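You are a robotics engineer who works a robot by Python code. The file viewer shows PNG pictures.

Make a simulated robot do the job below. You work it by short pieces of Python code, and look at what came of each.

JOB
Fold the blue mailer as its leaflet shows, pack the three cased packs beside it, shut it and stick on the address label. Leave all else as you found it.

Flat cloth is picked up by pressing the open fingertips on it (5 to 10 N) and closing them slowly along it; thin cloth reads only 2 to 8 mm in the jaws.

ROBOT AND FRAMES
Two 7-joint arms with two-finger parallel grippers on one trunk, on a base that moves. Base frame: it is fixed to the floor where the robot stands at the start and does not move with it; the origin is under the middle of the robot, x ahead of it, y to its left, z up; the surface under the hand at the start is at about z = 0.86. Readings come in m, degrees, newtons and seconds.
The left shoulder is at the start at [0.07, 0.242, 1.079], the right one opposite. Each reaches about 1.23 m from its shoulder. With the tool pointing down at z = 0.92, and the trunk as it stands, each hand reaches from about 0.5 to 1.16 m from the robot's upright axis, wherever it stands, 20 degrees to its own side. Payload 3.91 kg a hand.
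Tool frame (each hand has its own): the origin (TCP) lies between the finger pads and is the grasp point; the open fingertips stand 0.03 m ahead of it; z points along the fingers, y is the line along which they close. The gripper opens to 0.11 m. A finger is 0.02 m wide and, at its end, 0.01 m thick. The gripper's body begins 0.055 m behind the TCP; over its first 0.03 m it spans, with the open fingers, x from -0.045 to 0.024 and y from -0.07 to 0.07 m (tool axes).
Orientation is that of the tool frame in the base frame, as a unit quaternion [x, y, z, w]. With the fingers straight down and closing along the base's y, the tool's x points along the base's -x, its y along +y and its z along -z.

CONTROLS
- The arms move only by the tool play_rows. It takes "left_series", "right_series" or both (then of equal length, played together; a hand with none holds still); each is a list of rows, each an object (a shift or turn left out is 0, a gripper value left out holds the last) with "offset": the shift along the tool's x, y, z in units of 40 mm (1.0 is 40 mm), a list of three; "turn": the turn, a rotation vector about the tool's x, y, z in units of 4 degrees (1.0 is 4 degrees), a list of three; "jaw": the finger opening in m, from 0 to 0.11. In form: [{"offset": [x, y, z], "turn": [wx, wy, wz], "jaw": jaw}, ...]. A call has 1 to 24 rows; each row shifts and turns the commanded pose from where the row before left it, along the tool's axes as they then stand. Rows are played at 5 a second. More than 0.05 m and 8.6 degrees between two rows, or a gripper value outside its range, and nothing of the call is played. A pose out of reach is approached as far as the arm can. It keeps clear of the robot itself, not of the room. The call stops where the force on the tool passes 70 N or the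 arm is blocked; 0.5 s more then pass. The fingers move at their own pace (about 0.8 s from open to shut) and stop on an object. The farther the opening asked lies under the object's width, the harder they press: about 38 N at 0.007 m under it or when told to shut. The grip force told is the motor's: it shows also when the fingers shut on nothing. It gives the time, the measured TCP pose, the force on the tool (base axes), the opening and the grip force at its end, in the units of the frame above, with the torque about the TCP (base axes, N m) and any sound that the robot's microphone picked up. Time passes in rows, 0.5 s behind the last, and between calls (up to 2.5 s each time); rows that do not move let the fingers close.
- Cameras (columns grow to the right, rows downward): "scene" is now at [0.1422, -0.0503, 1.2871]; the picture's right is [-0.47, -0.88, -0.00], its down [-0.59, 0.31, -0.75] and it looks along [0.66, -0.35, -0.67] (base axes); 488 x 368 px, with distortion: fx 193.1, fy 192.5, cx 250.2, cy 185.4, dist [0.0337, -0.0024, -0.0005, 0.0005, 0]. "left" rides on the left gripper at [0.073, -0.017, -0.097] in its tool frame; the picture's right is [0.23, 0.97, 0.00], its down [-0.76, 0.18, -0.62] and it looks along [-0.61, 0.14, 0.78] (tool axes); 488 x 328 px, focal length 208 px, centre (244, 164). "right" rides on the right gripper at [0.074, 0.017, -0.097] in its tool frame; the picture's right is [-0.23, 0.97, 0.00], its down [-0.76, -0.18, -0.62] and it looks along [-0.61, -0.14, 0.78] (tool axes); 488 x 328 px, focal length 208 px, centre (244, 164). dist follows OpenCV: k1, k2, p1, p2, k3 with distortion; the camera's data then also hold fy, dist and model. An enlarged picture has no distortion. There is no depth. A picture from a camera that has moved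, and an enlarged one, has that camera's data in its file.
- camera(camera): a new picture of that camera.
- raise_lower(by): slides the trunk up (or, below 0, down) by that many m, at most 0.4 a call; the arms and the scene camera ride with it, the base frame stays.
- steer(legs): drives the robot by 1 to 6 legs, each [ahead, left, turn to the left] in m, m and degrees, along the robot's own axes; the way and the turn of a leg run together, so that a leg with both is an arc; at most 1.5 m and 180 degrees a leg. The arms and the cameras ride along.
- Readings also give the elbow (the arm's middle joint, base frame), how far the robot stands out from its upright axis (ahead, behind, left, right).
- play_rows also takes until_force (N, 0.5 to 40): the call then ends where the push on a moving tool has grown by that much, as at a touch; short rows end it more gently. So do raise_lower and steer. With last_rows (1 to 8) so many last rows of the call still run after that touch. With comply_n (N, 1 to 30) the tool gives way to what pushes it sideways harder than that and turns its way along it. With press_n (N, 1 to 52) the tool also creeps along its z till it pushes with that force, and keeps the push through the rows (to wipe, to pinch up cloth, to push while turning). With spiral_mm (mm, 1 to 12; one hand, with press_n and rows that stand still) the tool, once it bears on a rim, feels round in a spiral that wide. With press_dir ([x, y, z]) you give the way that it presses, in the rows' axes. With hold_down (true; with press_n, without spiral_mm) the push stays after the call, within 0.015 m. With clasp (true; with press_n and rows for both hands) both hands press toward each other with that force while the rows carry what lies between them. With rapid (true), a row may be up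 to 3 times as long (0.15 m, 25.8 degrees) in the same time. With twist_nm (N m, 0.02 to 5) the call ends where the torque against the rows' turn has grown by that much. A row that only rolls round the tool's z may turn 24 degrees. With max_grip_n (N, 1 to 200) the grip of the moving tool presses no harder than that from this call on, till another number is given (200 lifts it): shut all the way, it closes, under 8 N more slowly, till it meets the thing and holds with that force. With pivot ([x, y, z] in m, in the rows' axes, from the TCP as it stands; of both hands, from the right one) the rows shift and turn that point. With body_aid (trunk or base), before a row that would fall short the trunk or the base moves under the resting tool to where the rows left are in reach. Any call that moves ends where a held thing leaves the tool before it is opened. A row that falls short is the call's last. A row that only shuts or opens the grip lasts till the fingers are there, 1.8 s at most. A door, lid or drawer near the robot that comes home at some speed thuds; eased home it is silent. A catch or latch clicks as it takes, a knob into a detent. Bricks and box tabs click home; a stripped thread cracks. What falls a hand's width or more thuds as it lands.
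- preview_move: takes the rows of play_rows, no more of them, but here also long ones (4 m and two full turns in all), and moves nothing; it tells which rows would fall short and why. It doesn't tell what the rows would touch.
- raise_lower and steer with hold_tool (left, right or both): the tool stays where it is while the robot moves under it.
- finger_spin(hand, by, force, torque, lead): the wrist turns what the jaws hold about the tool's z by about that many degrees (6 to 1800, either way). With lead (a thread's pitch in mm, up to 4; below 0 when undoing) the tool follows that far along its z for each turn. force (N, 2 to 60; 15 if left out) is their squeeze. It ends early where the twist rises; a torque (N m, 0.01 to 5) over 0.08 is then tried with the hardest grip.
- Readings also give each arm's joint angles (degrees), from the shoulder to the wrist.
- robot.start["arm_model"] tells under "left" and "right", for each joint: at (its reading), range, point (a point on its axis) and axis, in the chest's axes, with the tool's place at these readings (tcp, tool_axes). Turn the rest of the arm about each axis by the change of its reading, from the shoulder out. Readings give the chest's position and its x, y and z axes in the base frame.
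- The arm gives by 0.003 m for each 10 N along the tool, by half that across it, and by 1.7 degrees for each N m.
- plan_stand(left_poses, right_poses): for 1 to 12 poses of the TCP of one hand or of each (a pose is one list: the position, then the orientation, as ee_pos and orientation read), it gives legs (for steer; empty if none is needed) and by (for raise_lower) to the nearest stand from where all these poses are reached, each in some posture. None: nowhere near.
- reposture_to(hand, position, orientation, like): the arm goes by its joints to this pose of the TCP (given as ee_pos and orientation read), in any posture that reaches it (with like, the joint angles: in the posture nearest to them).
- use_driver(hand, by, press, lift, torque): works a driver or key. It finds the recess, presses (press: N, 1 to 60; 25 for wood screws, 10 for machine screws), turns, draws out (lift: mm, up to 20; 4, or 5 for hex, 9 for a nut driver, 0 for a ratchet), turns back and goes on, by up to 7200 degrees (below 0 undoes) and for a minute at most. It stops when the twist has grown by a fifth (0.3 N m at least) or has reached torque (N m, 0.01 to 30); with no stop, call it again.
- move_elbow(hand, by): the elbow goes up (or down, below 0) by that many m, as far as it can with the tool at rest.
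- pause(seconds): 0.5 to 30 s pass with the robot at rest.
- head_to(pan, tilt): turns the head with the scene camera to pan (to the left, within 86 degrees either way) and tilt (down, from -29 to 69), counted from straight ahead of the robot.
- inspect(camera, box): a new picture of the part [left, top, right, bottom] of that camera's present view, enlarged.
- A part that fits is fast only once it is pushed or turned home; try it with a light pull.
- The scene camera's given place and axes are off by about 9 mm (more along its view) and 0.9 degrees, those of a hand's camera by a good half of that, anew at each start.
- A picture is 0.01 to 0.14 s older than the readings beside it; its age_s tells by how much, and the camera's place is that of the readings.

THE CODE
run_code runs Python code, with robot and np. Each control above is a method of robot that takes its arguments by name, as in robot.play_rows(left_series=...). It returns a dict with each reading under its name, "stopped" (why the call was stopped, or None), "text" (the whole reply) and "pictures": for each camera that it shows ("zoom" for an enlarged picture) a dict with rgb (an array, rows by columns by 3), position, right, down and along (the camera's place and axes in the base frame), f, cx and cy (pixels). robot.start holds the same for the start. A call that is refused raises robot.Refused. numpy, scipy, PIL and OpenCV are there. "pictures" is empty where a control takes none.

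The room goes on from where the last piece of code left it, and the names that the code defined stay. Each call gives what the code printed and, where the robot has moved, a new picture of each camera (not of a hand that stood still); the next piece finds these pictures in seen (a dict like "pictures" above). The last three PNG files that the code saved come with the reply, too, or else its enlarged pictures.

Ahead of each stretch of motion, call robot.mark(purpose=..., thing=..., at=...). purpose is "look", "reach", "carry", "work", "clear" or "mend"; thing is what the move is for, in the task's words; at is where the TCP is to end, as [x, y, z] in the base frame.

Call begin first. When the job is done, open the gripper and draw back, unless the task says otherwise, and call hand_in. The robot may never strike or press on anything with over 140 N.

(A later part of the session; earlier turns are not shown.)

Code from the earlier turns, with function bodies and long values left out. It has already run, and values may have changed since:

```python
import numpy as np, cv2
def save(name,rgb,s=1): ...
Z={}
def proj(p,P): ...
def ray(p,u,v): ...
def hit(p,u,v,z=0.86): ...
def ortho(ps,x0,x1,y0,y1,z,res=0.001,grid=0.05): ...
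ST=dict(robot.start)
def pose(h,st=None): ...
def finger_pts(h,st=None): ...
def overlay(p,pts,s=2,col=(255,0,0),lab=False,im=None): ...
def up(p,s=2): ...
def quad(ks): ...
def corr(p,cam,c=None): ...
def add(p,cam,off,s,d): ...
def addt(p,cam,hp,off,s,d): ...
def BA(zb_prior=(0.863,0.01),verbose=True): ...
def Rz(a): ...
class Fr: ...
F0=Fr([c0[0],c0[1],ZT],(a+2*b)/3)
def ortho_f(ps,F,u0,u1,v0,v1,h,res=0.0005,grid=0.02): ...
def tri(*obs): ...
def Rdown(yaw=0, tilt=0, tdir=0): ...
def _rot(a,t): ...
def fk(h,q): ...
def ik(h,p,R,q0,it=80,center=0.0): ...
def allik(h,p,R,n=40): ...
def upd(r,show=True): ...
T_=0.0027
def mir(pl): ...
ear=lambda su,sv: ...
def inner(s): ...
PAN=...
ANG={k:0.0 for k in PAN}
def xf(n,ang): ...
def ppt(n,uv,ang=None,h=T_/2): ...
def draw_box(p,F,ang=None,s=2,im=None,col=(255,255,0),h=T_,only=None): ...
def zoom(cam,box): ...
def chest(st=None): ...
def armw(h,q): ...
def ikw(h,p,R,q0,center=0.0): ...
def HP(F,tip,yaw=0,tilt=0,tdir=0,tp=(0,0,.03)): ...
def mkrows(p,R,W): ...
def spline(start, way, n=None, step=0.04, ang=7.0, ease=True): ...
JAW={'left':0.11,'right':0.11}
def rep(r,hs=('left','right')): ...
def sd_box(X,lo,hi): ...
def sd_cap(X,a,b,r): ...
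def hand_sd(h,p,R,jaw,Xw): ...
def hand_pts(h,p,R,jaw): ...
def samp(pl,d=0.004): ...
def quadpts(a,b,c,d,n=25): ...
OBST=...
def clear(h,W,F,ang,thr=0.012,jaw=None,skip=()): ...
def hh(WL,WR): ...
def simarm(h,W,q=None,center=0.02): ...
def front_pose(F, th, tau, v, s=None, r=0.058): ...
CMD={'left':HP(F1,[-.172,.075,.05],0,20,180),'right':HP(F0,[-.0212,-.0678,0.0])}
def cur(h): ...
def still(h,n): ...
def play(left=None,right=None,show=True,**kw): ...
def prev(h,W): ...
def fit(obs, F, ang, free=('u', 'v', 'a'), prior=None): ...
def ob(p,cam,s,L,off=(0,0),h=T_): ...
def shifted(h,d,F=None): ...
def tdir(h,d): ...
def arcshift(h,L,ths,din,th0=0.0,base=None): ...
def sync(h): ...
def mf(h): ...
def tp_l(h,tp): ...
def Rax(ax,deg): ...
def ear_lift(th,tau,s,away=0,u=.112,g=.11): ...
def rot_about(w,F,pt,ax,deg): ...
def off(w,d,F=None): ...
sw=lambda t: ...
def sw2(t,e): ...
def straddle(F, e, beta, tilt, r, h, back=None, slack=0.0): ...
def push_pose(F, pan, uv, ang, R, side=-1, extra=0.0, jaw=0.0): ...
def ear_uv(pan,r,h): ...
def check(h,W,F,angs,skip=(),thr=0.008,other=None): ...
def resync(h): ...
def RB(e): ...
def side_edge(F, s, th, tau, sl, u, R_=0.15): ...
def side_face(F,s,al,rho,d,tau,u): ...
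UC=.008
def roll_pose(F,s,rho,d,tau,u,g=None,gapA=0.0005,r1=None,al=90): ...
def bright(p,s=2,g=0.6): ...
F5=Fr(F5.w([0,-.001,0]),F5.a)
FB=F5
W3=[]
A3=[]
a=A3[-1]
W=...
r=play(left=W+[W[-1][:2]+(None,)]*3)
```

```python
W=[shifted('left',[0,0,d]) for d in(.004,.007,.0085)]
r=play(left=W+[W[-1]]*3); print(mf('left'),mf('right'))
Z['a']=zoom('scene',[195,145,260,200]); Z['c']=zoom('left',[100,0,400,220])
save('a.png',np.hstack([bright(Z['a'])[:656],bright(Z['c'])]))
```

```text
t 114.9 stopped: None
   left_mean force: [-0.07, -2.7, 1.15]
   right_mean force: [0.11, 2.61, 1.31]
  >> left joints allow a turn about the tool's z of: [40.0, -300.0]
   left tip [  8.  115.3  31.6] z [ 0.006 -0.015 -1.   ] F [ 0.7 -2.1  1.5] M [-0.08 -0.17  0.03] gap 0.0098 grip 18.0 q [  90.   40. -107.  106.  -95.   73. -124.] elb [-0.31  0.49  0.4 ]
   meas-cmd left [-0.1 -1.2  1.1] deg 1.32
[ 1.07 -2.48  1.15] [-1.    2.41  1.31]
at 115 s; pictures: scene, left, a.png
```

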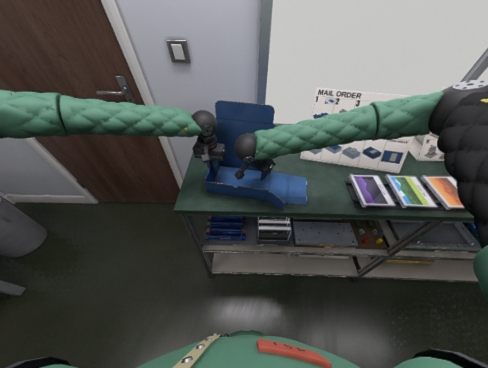

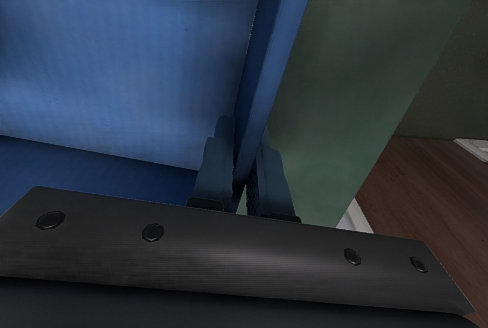

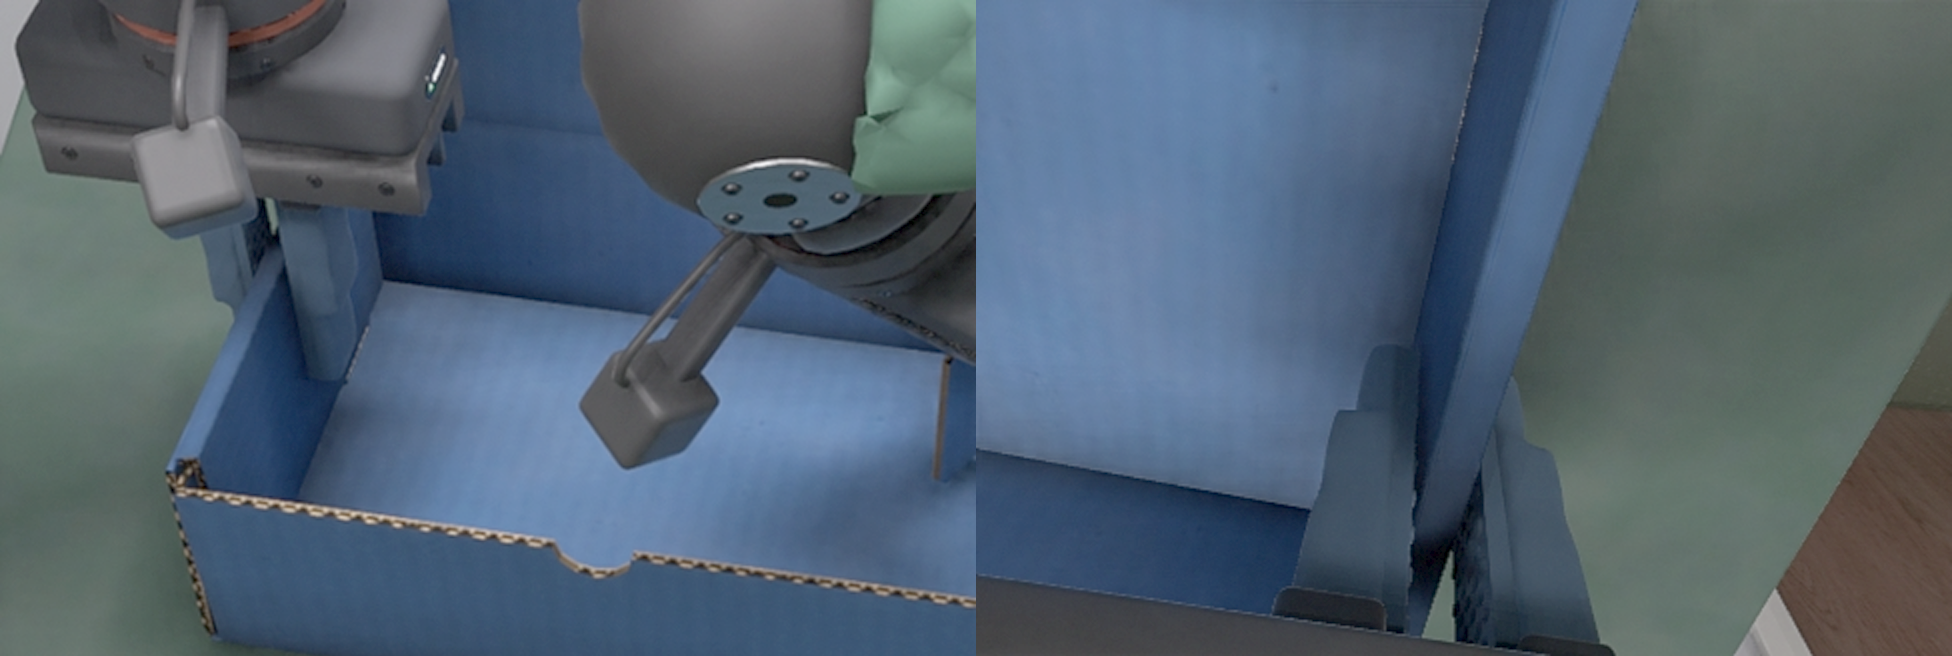

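```python
W=[shifted('left',[0,.0005,0])[:2]+(0.002,)]*3
r=play(left=W); 
W=[shifted('left',[0,0,-d]) for d in(.002,.004,.006,.007)]
r=play(left=W+[W[-1]]*2); print(r['text'][-300:])
Z['a']=zoom('scene',[200,158,245,197]); Z['c']=zoom('left',[180,0,330,150])
save('a.png',np.hstack([bright(Z['a'])[:656],bright(Z['c'])]))
```

```text
t 115.7 stopped: None
   left_mean force: [-0.26, -2.93, 1.09]
   right_mean force: [-0.29, 2.91, 0.94]
  >> left joints allow a turn about the tool's z of: [40.0, -300.0]
   left tip [  8.1 115.7  31.6] z [ 0.005 -0.003 -1.   ] F [ 0.2 -2.2  1.3] M [0.18 0.3  0.05] gap 0.0087 grip 35.7 q [  90.   40. -107.  106.  -96.   73. -123.] elb [-0.31  0.49  0.4 ]
   meas-cmd left [-0.1 -1.7  1.1] deg 0.69
t 117.0 stopped: None
   left_mean force: [0.47, -1.92, 17.18]
   right_mean force: [0.61, 2.86, 0.87]
  >> left joints allow a turn about the tool's z of: [40.0, -300.0]
   left tip [  8.2 115.7  31.6] z [ 0.004 -0.001 -1.   ] F [ 2.6 -1.9 17.4] M [ 0.19  0.1  -0.04] gap 0.0087 grip 35.7 q [  90.   40. -107.  106.  -96.   73. -124.] elb [-0.3   0.49  0.4 ]
   meas-cmd left [ 0.1 -1.7  8.1] deg 0.66
0, -300.0]
trunk travel left (down, up): [-0.72, 0.22]
robot x, y, heading: [-0.0682, 0.3019, -13.3]
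stands out: [0.797, 0.27, 0.653, 0.564]
chest position: [-0.058, 0.2996, 1.2735]
chest axes: [[0.9728, -0.2314, -0.009], [0.2314, 0.9729, -0.0006], [0.0089, -0.0015, 1.0]]
head pan, tilt: [0.0, 48.0]
at 117 s; pictures: scene, a.png
```

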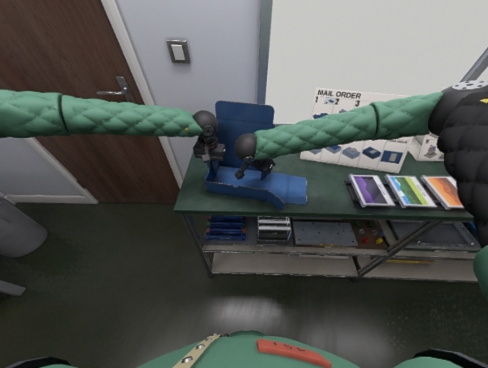

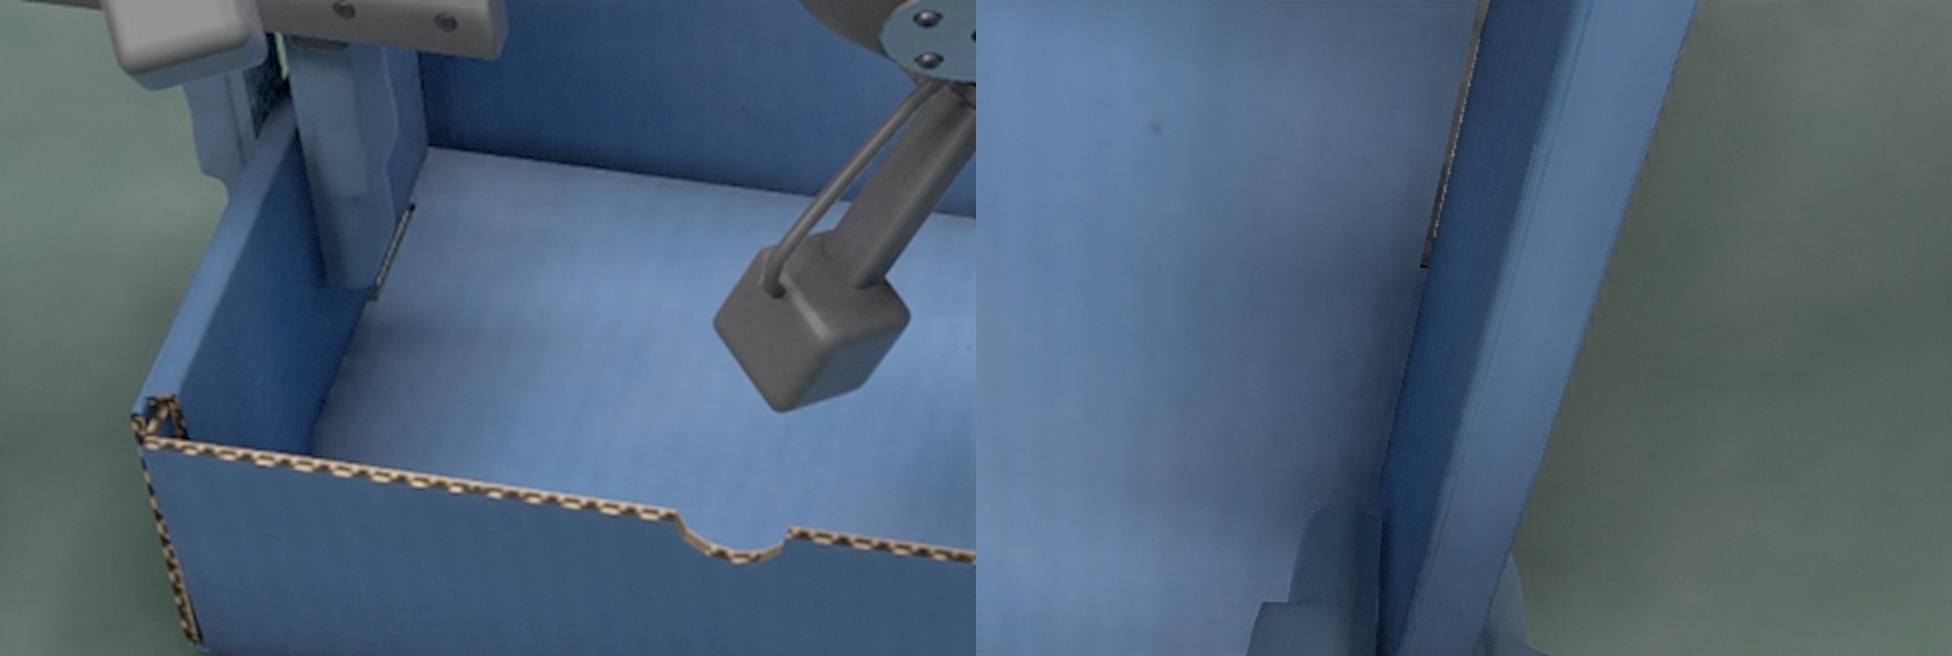

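```python
VP=.1163
def lean(t,h,u,g=None): return HP(F5,[u,VP,h],0,t,180)+(g,)
W=[lean(0,.027,UC,.0075),lean(5,.027,.009),lean(12,.026,.011),lean(19,.024,.013),lean(25,.021,.014),lean(28,.017,.015),lean(28,.0135,.015)]
a=dict(ANG,tL=80,iL=100,front=86)
for w in W[3:]: print(clear('left',w[:2]+(.0088,),F5,a,0.012,skip=('iL','oL','eBL','eFL')),hh(w[:2]+(.0088,),cur('right')))
assert hh(W[-1][:2]+(.0088,),cur('right'))>15
prev('left',W)
r=play(left=W); 
Z['a']=zoom('scene',[190,150,255,205]); save('a.png',bright(Z['a']))
```

```text
{'f+:tL': -1.2, 'f-:tL': 0.8} 50
{'f+:tL': -1.2, 'f-:tL': 0.8, 'body:tL': 10.6} 47
{'f+:floor': 9.6, 'f-:floor': 9.7, 'f+:tL': -1.1, 'f-:tL': 0.8, 'body:tL': 3.5} 46
{'f+:floor': 6.1, 'f-:floor': 6.2, 'f+:tL': -1.1, 'f-:tL': 0.8, 'body:tL': 0.2} 46
left preview: every row is in reach
t 118.8 stopped: None
  >> left joints allow a turn about the tool's z of: [90.0, -330.0]
  >> heard: click, click
   left tip [ 14.3 114.   19.2] z [ 0.476  0.007 -0.879] F [ 1.1 -2.8 14.1] M [0.24 0.02 0.33] gap 0.0098 grip 12.0 q [  86.   45. -108.  117. -132.   63. -104.] elb [-0.34  0.52  0.38]
   meas-cmd left [-0.9 -2.5  5.6] deg 1.31
at 119 s; pictures: scene, left, a.png
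```

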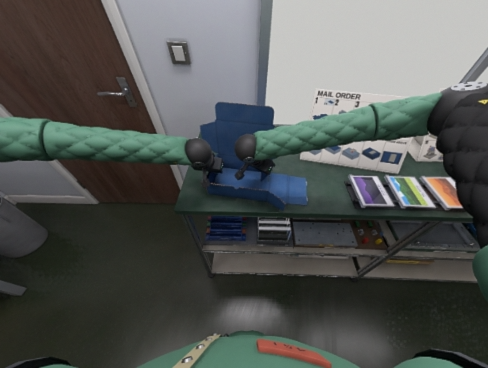

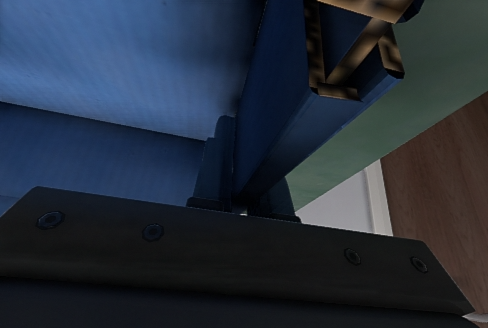

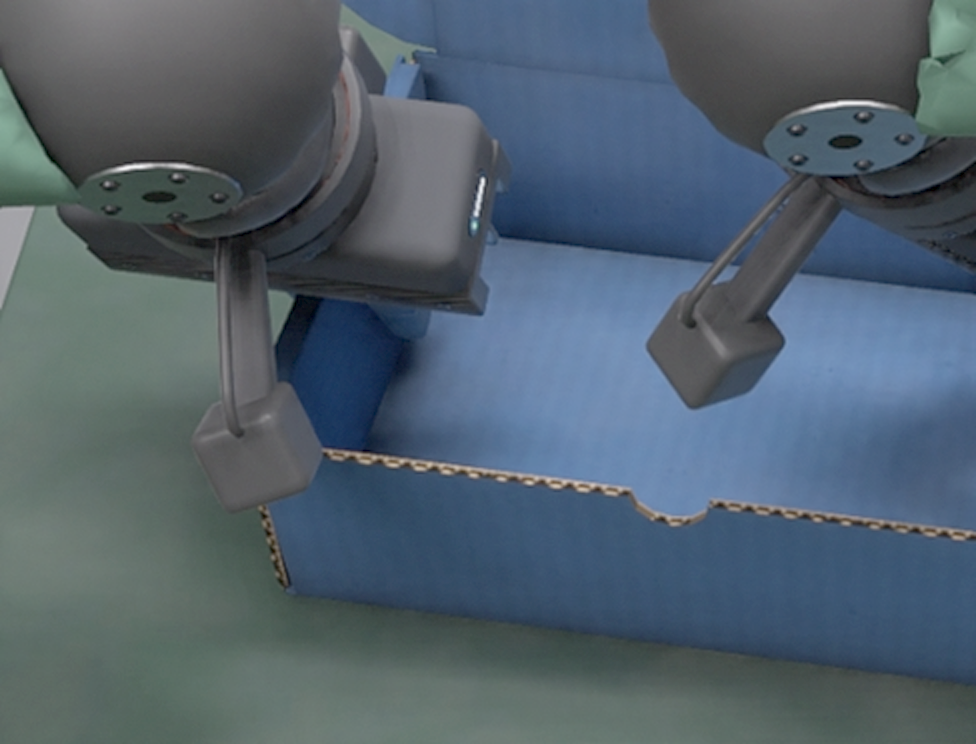

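```python
import inspect as _ins, time
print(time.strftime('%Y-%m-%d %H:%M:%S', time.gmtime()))
names=[k for k,v in globals().items() if callable(v) and getattr(v,'__module__',None) in (None,'__main__',globals().get('__name__'))]
print(names)
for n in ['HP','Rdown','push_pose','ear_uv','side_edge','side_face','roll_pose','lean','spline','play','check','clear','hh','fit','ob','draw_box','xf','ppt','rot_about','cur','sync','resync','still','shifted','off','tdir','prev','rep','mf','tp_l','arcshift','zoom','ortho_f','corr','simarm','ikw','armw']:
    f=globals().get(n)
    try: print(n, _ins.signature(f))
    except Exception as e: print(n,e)
print(ANG)
print(PAN)
print(FB.__dict__)
P={c:robot.camera(camera=c)['pictures'][c] for c in ['scene','left','right']}
for c in P: save('now_'+c, up(P[c]['rgb'],2))
```

```text
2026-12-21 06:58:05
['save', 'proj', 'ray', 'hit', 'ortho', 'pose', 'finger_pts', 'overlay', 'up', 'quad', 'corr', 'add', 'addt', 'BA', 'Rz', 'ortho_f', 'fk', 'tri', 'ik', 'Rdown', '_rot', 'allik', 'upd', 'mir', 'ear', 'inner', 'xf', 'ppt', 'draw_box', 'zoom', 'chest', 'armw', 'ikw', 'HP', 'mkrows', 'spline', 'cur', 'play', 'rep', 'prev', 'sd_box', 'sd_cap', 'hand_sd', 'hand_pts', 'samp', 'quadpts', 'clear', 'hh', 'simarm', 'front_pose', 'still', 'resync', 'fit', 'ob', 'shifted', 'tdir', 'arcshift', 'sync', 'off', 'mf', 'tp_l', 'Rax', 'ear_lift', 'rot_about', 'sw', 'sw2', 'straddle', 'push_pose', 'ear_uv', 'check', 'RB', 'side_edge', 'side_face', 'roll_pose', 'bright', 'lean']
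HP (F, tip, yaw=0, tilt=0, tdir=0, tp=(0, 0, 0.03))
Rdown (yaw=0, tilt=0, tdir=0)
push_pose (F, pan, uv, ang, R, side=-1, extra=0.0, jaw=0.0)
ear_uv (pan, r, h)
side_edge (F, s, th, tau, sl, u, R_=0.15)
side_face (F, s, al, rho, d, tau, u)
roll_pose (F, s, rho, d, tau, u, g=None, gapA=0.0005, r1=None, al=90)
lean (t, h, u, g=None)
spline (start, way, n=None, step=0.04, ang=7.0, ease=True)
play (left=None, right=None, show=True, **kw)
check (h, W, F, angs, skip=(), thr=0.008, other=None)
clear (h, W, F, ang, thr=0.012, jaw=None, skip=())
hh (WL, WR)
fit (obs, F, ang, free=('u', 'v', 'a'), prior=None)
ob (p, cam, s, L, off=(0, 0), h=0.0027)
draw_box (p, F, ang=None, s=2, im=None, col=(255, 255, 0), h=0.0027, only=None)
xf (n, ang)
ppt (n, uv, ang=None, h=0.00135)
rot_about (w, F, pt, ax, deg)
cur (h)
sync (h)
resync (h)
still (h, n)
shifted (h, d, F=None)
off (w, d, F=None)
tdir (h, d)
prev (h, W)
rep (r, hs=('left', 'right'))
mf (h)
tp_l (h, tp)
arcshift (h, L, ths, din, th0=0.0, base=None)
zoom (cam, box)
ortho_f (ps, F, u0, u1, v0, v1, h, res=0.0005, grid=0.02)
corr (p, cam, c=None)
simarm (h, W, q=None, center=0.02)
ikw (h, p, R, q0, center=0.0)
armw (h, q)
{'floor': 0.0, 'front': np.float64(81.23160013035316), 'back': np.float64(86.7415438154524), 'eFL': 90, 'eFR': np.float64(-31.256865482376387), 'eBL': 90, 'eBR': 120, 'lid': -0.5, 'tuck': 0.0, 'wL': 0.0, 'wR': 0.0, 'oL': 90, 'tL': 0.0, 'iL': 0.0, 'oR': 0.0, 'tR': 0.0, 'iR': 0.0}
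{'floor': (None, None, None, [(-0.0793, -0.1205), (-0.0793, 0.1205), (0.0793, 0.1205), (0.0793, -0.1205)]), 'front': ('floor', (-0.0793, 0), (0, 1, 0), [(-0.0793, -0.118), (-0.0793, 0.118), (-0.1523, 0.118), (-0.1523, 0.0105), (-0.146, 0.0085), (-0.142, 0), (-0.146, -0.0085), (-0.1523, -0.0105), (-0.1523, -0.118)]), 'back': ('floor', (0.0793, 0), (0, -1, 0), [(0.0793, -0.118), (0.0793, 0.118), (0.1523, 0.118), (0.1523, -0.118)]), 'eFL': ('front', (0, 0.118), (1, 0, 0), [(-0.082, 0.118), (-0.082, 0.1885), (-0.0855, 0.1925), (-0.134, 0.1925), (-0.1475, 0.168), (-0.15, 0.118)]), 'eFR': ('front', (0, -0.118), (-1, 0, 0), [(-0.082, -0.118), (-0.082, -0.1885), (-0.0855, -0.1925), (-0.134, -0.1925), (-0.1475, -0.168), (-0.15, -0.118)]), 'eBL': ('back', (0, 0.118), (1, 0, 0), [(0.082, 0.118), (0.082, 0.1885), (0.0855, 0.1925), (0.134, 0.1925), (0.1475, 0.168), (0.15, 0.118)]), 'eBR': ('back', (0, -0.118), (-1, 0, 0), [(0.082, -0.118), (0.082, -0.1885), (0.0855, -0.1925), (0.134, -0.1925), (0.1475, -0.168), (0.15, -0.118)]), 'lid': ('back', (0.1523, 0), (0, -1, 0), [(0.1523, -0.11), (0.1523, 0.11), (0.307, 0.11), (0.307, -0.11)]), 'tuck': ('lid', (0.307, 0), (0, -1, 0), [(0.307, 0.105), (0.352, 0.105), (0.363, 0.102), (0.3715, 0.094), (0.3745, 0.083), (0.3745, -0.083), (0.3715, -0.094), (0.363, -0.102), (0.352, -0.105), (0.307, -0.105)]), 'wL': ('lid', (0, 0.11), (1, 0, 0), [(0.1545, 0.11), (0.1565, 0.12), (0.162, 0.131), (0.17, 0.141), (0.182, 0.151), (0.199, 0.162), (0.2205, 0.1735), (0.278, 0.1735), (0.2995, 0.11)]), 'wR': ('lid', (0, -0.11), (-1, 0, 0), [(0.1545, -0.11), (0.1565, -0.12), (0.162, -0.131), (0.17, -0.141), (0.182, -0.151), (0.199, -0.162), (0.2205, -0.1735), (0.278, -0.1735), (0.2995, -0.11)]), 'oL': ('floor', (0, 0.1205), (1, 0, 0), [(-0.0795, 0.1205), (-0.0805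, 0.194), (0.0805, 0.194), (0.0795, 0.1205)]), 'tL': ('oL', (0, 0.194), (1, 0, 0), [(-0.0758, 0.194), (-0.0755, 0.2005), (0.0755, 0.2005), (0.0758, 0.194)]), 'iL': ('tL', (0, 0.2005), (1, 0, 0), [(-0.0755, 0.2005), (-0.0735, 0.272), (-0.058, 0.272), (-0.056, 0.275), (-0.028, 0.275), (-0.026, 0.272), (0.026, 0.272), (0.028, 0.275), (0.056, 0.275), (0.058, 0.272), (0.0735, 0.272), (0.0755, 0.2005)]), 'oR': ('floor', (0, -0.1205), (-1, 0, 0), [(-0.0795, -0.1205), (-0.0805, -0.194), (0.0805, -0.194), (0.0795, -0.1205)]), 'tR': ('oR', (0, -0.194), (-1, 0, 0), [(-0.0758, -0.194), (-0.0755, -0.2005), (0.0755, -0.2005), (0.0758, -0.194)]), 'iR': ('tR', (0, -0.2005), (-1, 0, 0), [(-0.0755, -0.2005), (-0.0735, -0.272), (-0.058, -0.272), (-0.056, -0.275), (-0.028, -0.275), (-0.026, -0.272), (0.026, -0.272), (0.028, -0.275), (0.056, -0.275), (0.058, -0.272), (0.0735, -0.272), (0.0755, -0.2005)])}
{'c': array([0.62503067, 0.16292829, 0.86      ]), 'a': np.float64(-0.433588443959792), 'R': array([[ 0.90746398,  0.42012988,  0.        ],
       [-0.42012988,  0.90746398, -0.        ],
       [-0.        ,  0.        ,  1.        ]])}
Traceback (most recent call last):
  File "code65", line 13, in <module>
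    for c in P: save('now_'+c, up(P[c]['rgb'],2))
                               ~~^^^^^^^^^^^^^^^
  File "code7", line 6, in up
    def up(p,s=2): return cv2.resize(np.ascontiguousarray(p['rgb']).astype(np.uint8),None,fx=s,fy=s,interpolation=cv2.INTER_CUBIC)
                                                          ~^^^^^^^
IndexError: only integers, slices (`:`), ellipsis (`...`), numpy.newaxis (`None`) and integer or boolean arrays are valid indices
at 119 s; pictures: none, as the robot has not moved
```

```python
for c in P: save('now_'+c, up(P[c],2))
import dis
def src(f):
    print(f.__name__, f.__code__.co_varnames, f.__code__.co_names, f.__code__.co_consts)
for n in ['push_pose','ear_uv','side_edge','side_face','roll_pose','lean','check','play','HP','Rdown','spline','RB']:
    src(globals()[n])
print(OBST if not isinstance(OBST,dict) else OBST.keys())
print(JAW, CMD)
```

```text
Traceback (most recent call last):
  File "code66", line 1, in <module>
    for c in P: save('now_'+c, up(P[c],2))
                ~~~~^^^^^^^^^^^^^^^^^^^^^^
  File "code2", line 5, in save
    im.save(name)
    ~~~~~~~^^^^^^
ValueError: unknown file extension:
at 119 s; pictures: none, as the robot has not moved
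```

```python
for c in P: save('now_'+c+'.png', up(P[c],2))
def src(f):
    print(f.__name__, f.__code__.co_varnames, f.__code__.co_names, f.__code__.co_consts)
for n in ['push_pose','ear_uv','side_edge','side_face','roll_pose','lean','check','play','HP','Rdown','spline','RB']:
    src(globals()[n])
print(OBST if not isinstance(OBST,dict) else OBST.keys())
print(JAW, CMD)
```

```text
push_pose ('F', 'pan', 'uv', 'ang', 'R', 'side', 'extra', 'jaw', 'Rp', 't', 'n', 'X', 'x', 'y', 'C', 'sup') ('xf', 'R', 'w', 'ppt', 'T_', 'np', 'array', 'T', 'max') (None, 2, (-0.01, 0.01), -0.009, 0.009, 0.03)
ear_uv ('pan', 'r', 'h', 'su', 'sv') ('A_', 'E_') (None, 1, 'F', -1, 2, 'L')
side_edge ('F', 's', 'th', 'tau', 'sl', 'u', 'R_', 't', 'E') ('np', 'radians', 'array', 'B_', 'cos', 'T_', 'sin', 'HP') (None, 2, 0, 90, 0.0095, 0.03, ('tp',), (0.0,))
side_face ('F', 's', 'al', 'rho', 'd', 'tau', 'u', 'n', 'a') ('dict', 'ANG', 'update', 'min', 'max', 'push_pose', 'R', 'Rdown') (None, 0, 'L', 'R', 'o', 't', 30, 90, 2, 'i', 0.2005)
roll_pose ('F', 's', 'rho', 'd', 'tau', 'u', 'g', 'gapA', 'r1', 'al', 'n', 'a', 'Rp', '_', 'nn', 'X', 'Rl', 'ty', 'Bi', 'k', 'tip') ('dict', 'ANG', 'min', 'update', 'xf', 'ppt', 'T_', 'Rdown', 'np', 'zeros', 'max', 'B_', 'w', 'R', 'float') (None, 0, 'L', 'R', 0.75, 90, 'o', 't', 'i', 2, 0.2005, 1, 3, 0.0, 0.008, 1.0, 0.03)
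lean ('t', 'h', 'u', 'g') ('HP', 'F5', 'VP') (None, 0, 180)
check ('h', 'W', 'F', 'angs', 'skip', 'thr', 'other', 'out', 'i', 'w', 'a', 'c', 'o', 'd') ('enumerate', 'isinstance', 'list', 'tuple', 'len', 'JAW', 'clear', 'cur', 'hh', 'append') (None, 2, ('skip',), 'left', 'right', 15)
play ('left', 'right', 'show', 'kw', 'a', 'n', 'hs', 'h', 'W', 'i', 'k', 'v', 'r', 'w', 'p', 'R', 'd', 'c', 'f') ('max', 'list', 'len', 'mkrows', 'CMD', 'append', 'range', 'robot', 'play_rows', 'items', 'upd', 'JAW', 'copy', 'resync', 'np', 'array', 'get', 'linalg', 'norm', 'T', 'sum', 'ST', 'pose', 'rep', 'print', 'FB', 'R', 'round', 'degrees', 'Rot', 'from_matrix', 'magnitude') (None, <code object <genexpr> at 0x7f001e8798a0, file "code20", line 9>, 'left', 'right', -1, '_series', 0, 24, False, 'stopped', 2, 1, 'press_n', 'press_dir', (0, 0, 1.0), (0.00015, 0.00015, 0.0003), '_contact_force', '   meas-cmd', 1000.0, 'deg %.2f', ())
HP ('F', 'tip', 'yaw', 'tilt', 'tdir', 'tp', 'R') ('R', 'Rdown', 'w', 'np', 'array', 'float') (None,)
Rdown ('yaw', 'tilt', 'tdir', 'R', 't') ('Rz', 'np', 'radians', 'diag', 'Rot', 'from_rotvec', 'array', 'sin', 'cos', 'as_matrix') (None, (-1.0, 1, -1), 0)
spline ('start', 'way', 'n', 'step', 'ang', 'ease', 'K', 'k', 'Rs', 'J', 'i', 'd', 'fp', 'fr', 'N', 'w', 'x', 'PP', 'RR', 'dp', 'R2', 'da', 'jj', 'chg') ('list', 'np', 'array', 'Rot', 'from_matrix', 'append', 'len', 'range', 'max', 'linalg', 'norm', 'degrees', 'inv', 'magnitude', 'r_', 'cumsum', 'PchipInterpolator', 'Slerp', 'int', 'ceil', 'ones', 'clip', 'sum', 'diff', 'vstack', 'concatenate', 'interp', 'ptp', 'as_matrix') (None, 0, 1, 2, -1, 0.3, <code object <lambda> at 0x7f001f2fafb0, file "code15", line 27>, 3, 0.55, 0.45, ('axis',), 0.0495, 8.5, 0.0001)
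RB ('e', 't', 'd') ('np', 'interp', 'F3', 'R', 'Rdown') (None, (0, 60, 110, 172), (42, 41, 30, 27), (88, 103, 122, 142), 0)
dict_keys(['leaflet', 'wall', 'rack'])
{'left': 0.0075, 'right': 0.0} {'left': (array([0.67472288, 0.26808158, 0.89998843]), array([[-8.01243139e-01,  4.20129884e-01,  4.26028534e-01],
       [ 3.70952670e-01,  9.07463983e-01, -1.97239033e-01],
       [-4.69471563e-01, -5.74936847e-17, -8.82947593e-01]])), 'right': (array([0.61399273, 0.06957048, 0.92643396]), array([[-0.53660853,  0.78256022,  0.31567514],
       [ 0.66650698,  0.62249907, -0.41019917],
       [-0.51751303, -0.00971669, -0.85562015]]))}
at 119 s; pictures: now_scene.png, now_left.png, now_right.png
```

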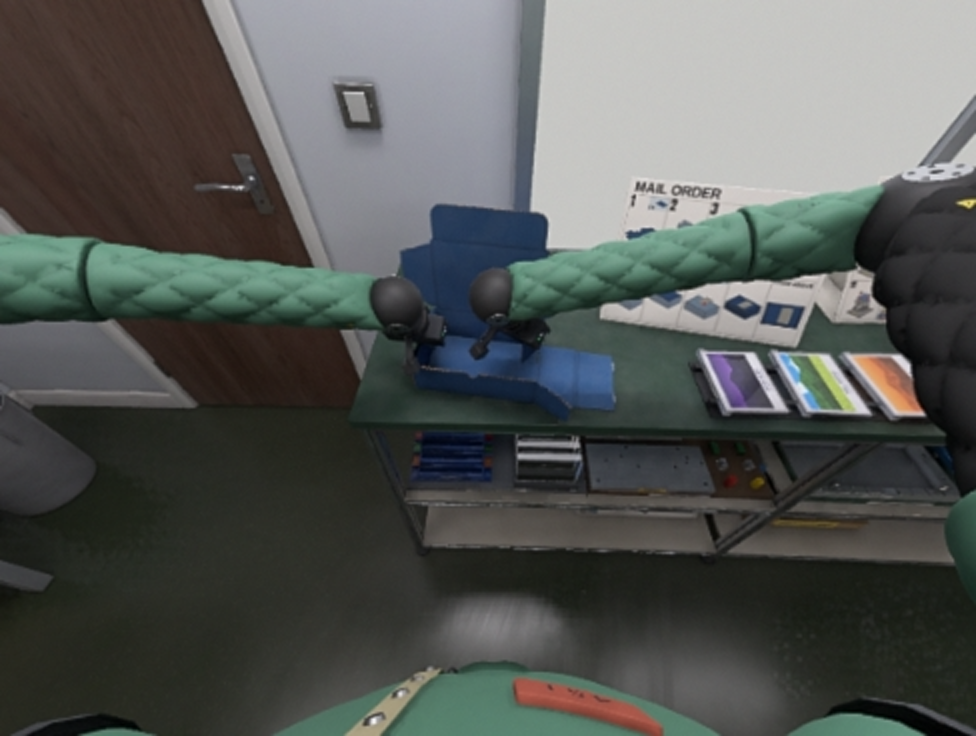

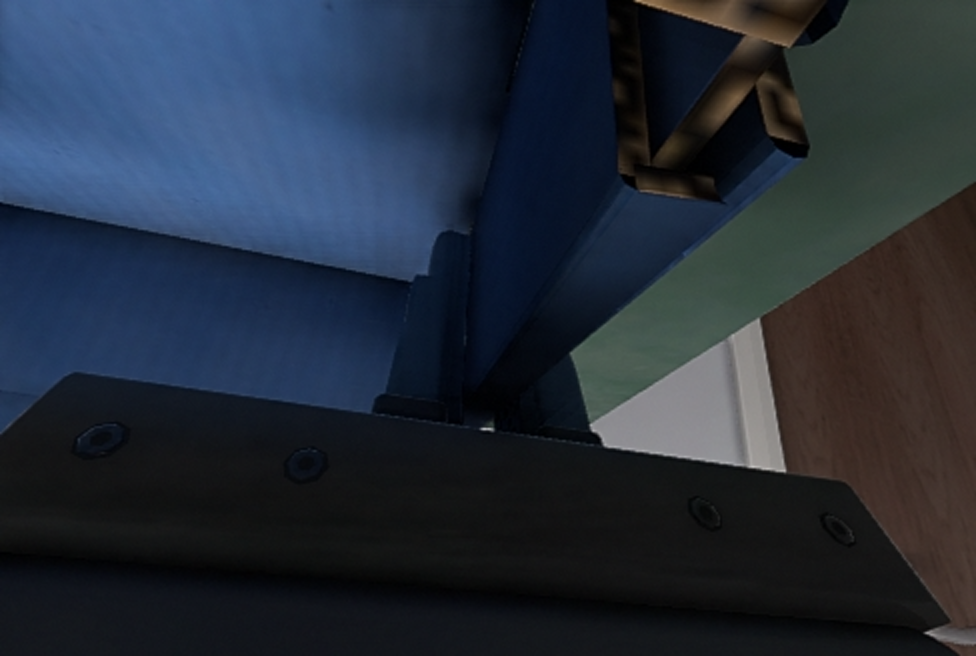

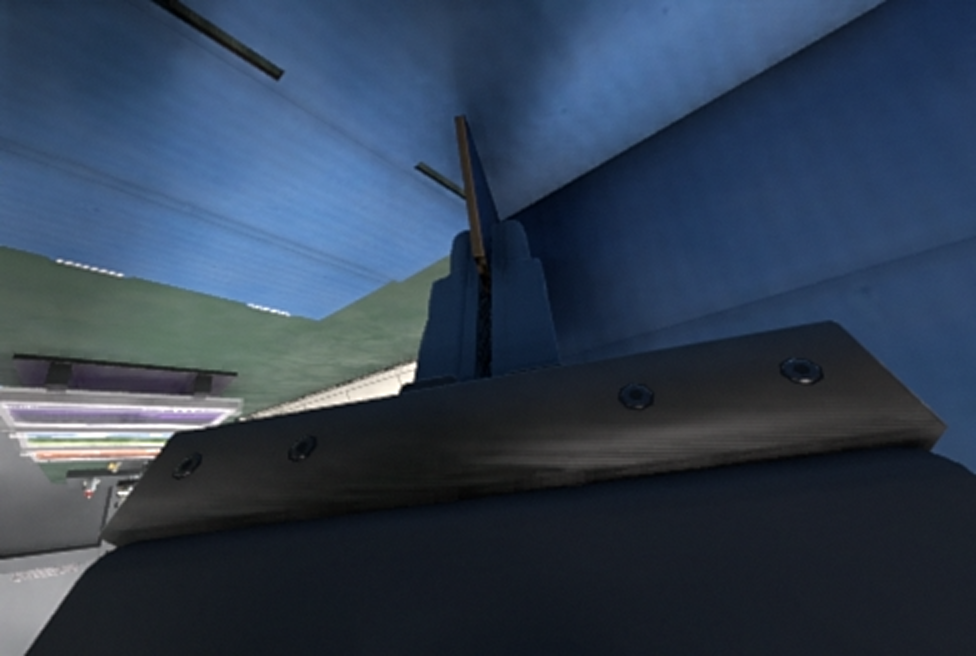

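```python
ANG.update(tL=90,iL=90,front=85)
z=zoom('scene',[190,140,320,230]); Z['r0']=z
print(z['rgb'].shape)
im=draw_box(z,FB,ANG,s=2) if 'corrd' in z else None
print([k for k in z.keys() if k!='rgb'])
save('a.png',bright(up(z,2)) if False else up(z,2))
im=draw_box(corr(z,'scene'),FB,ANG,s=2)
save('b.png',im)
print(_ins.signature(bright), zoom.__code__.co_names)
```

```text
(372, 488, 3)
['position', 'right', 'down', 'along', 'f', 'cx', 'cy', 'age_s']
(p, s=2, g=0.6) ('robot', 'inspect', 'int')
at 119 s; pictures: a.png, b.png
```

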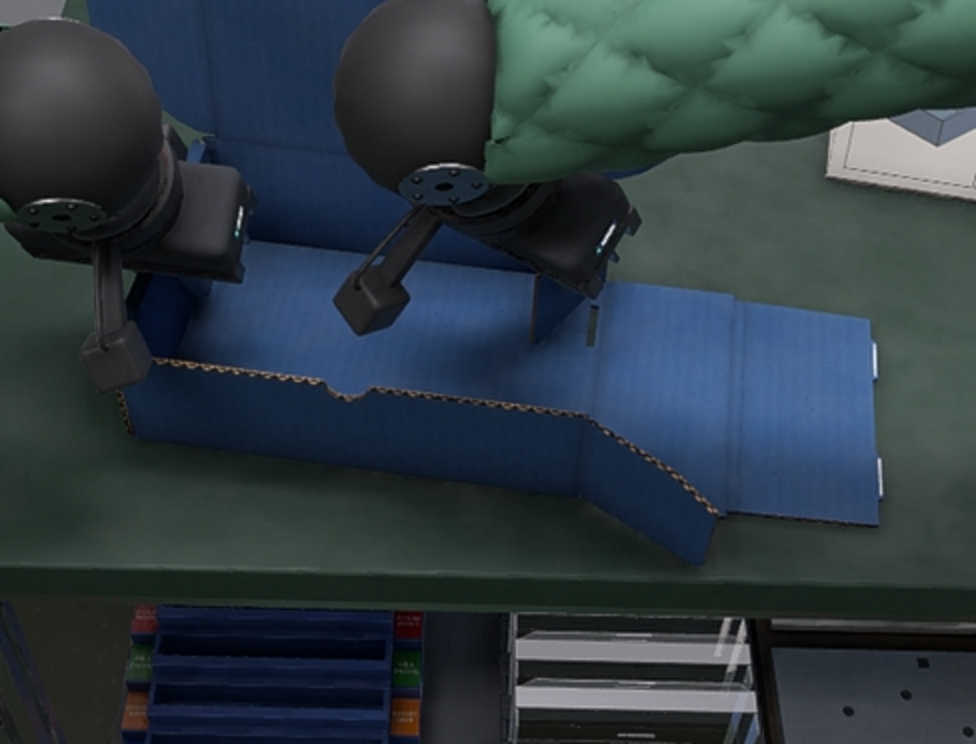

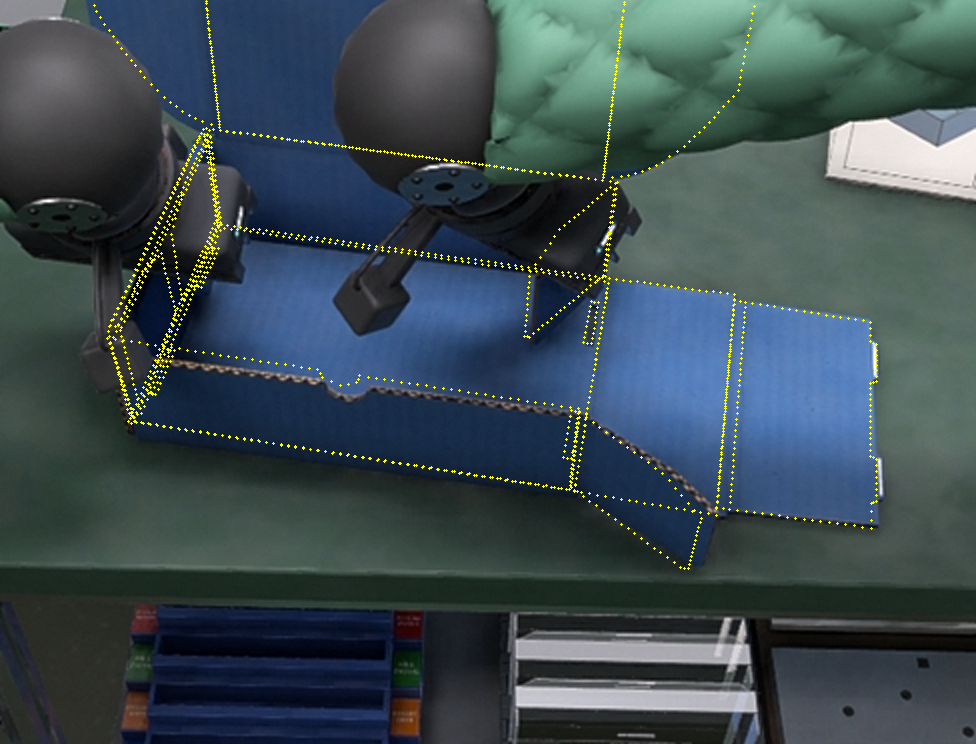

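```python
o=ob(Z['r0'],'scene',2,[('iR',(0.0735,-0.272),(870,319)),('iR',(-0.0735,-0.272),(878,523)),('oR',(0.0805,-0.194),(734,294))])
o+=ob(Z['r0'],'scene',2,[('front',(-0.1523,-0.118),(589,418)),('front',(-0.142,0),(347,399)),('front',(-0.1523,0.0105),(324,382)),('front',(-0.1523,-0.0105),(370,388)),('eFR',(-0.134,-0.1925),(717,515)),('eFR',(-0.0855,-0.1925),(702,563))],h=0.00135)
o+=ob(Z['r0'],'scene',2,[('front',(-0.0793,-0.118),(580,495)),('front',(-0.0793,0.118),(141,438))],h=0.0)
F6,a6=fit(o,FB,ANG,free=('u','v','a','front','eFR'))
print(F6.c,np.degrees(F6.a),a6)
print('rel F5',FB.l(F6.c),np.degrees(F6.a-FB.a),' rel F0',F0.l(F6.c),np.degrees(F6.a-F0.a))
save('b.png',draw_box(corr(Z['r0'],'scene'),F6,a6,s=2))
save('c.png',draw_box(corr(P['left'],'left'),F6,a6,s=2))
save('d.png',draw_box(corr(P['right'],'right'),F6,a6,s=2))
```

```text
fit {'u': np.float64(-3.9), 'v': np.float64(-2.6), 'a': np.float64(1.7), 'front': np.float64(83.5), 'eFR': np.float64(-27.4)} rms mm 0.76 in F0 [-52.4  66.5   0. ] -9.02
[0.62039335 0.16221035 0.86      ] -23.164089768675865 {'floor': 0.0, 'front': np.float64(83.54291407678221), 'back': np.float64(86.7415438154524), 'eFL': 90, 'eFR': np.float64(-27.447265850775455), 'eBL': 90, 'eBR': 120, 'lid': -0.5, 'tuck': 0.0, 'wL': 0.0, 'wR': 0.0, 'oL': 90, 'tL': 90, 'iL': 90, 'oR': 0.0, 'tR': 0.0, 'iR': 0.0}
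rel F5 [-0.00390657 -0.00259979  0.        ] 1.6786981158648289  rel F0 [-0.05235824  0.06649281  0.        ] -9.023486682413933
at 119 s; pictures: b.png, c.png, d.png
```

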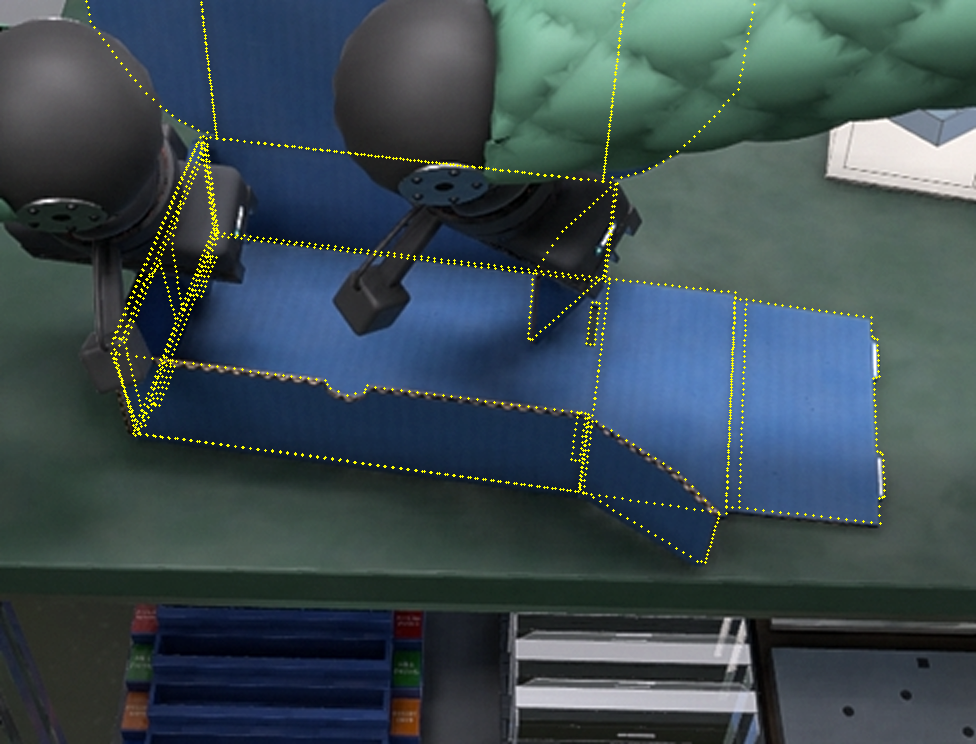

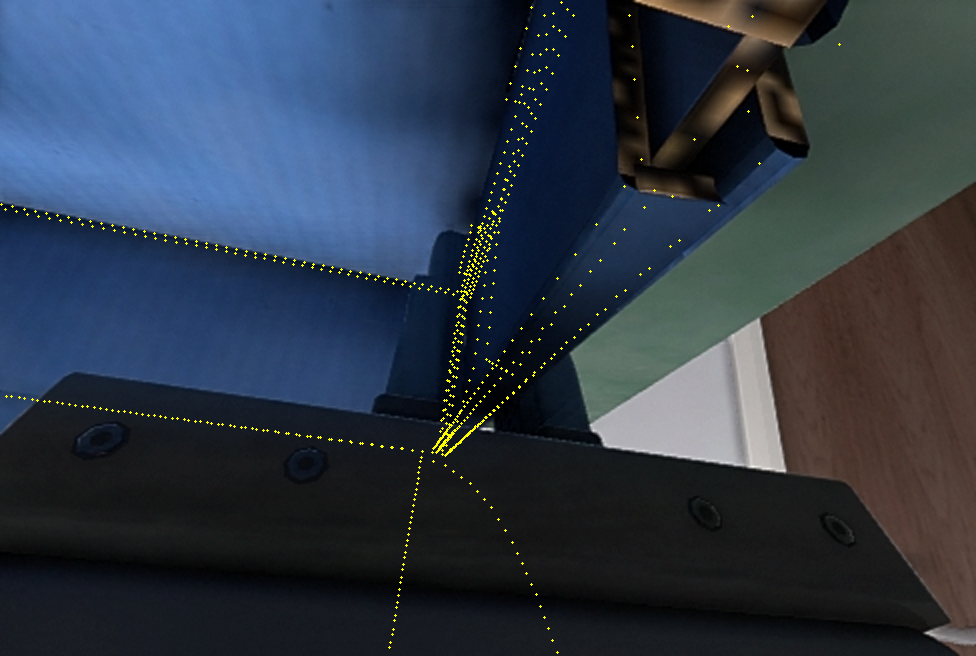

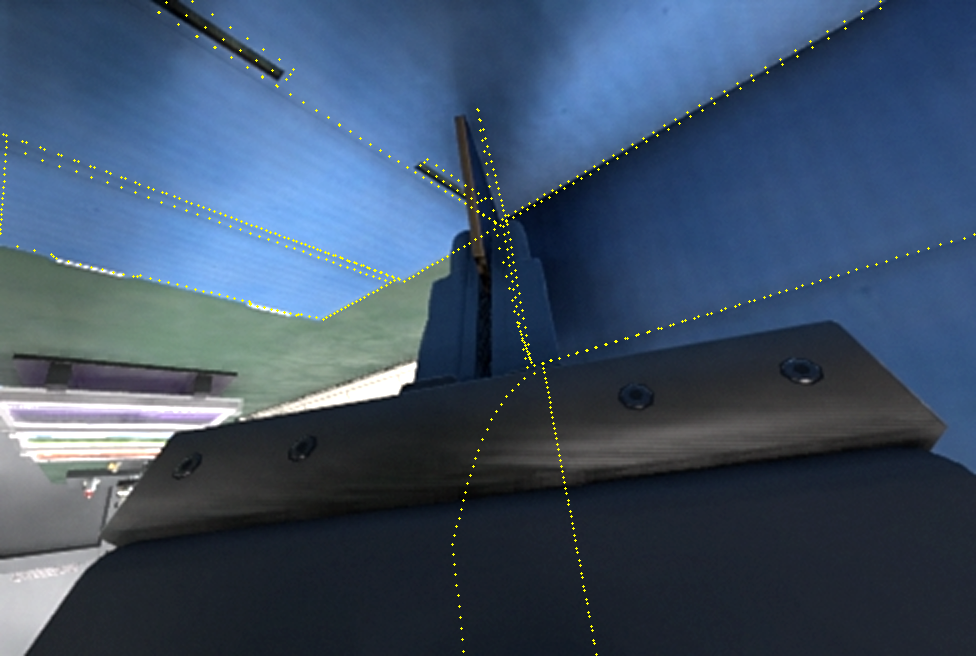

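```python
FB=F6; ANG.update(a6); ANG['eBR']=119
def loc(h,F=None,w=None):
    F=F or FB
    p,R=(pose(h) if w is None else w[:2])
    return np.round(F.l(p+R[:,2]*0.03)*1000,1), np.round(F.R.T@R,3)
for h in ('left','right'):
    print(h,loc(h)); print(' cmd',loc(h,w=CMD[h])[0])
print({k:v for k,v in ST.items() if 'force' in k or 'grip' in k or 'open' in k})
print(xf('eBR',ANG), ppt('eBR',ear_uv('eBR',0.045,0.04),ANG))
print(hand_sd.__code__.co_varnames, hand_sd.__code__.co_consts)
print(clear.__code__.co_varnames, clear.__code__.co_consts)
print(clear('right',cur('right'),FB,ANG,thr=0.03))
print(hh(cur('left'),cur('right')))
```

```text
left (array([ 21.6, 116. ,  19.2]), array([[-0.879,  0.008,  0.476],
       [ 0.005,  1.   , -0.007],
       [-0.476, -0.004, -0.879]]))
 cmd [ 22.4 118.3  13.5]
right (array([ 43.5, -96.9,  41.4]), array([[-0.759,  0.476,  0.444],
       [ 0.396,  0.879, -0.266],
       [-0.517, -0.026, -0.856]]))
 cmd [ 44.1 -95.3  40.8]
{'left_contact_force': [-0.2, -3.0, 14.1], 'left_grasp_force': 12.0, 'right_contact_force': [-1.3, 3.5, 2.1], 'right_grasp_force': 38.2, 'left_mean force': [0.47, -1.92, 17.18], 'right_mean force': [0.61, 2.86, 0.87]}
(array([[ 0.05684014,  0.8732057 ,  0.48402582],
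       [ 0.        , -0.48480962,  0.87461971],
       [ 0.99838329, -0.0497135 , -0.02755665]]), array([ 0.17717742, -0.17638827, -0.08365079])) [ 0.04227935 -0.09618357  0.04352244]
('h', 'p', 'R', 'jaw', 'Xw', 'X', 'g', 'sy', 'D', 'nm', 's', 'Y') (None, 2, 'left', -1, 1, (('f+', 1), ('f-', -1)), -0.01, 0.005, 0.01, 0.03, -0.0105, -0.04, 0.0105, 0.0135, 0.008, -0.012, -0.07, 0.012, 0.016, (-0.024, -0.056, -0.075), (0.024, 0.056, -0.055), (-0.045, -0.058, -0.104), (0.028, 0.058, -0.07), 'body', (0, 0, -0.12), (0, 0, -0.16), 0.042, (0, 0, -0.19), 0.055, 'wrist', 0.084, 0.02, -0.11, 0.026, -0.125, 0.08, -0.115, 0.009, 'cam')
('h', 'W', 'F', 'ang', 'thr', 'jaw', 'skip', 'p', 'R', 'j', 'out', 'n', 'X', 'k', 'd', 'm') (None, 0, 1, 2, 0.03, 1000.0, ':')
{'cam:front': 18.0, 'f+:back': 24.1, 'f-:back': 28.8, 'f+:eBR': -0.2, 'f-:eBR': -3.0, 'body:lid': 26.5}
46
at 119 s; pictures: none, as the robot has not moved
```

```python
def push1(F,pan,uv,ang,R,g,fs=-1,side=-1,extra=0.0):
    Rp,t=xf(pan,ang); n=F.R@Rp[:,2]*(-side)
    X=F.w(ppt(pan,uv,ang,h=0.0 if side<0 else T_))
    cen=np.array([0,fs*(g/2+0.0045),0.03])
    C=np.array([[x,y,0] for x in (-0.01,0.01) for y in (-0.0045,0.0045)])
    sup=max((C@R.T)@n)
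    return (X-n*(sup-extra)-R@cen,R,g)
def A(**k):
    a=dict(ANG); a.update(k); return a
KB=[(124,.047,.040,.026,-25,31,153),(134,.051,.038,.042,-12,31,168),(148,.055,.036,.044,-2,30,183),(162,.057,.035,.040,0,30,190),(172,.057,.035,.040,0,30,192)]
WB=[];AB=[]
for e,r,h,g,yw,ti,td in KB:
    a=A(eBR=e); w=push1(FB,'eBR',ear_uv('eBR',r,h),a,FB.R@Rdown(yw,ti,td),g); WB.append(w);AB.append(a)
    print(e,loc('right',w=w)[0],clear('right',w,FB,a,thr=0.02),hh(cur('left'),w))
# ease back, rising
KB2=[(150,.057,.038,.040,-1,29,190),(125,.057,.046,.040,-5,26,195),(100,.057,.060,.036,-5,21,215),(84,.057,.078,.03,-3,17,240)]
WB2=[];AB2=[]
for e,r,h,g,yw,ti,td in KB2:
    a=A(eBR=e); w=push1(FB,'eBR',ear_uv('eBR',r,h),a,FB.R@Rdown(yw,ti,td),g); WB2.append(w);AB2.append(A(eBR=max(e,86)))
    print(e,loc('right',w=w)[0],clear('right',w,FB,AB2[-1],thr=0.02),hh(cur('left'),w))
RF=FB.R@Rdown(0,15,-90)
for e in (-30,-10,20,50,80,110,140,160,172):
    a=A(eBR=86,eFR=e,front=85); w=push_pose(FB,'eFR',ear_uv('eFR',0.057,0.034),a,RF)
    print(e,loc('right',w=w)[0],clear('right',w,FB,a,thr=0.02),hh(cur('left'),w))
```

```text
124 [ 46.2 -81.7  43.4] {'f+:back': 16.9, 'f+:eBR': 18.2, 'f-:eBR': 0.4} 38
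134 [ 43.5 -64.5  41.7] {'cam:front': 17.6, 'f-:eBR': 0.3} 51
148 [ 43.8 -50.6  40.6] {'f-:eBR': 0.4} 56
162 [ 53.1 -42.6  40. ] {'f+:back': 19.1, 'f-:back': 17.8, 'f-:eBR': 0.8} 54
172 [ 62.7 -38.6  39.9] {'f+:back': 9.7, 'f-:back': 8.1, 'f-:eBR': 1.0} 52
150 [ 43.6 -49.6  43.7] {'f-:eBR': 0.9} 61
125 [ 31.3 -68.7  53.9] {'f-:eBR': 0.5} 82
100 [ 26.8 -92.3  69.7] {'f-:eBR': 0.3} 114
84 [  28.5 -112.5   87.5] {'f-:eBR': 11.9} 142
-30 [-122.9 -160.3   31.7] {'f+:eFR': -1.9, 'f-:eFR': -6.5} 194
-10 [-104.4 -172.    33.3] {'f+:eFR': -2.7, 'f-:eFR': -3.9} 204
20 [ -75.8 -176.3   35.8] {'f+:eFR': -1.4, 'f-:eFR': 2.9} 207
50 [ -48.1 -165.8   38.2] {'f+:eFR': -0.3, 'f-:eFR': 7.1} 195
80 [ -28.4 -139.4   39.9] {'f+:eFR': 0.0, 'f-:eFR': 8.7} 168
110 [ -24.5 -110.6   40.3] {'f+:eFR': -0.3, 'f-:eFR': 8.2} 139
140 [-34.8 -83.6  39.4] {'f+:eFR': -0.2, 'f-:eFR': 5.4} 113
160 [-50.2 -69.1  38. ] {'f+:eFR': -0.1, 'f-:eFR': 2.9} 99
172 [-62.3 -63.3  37. ] {'f+:front': 8.9, 'f-:front': 8.6, 'f+:eFR': 0.4, 'f-:eFR': 1.1} 93
at 119 s; pictures: none, as the robot has not moved
```

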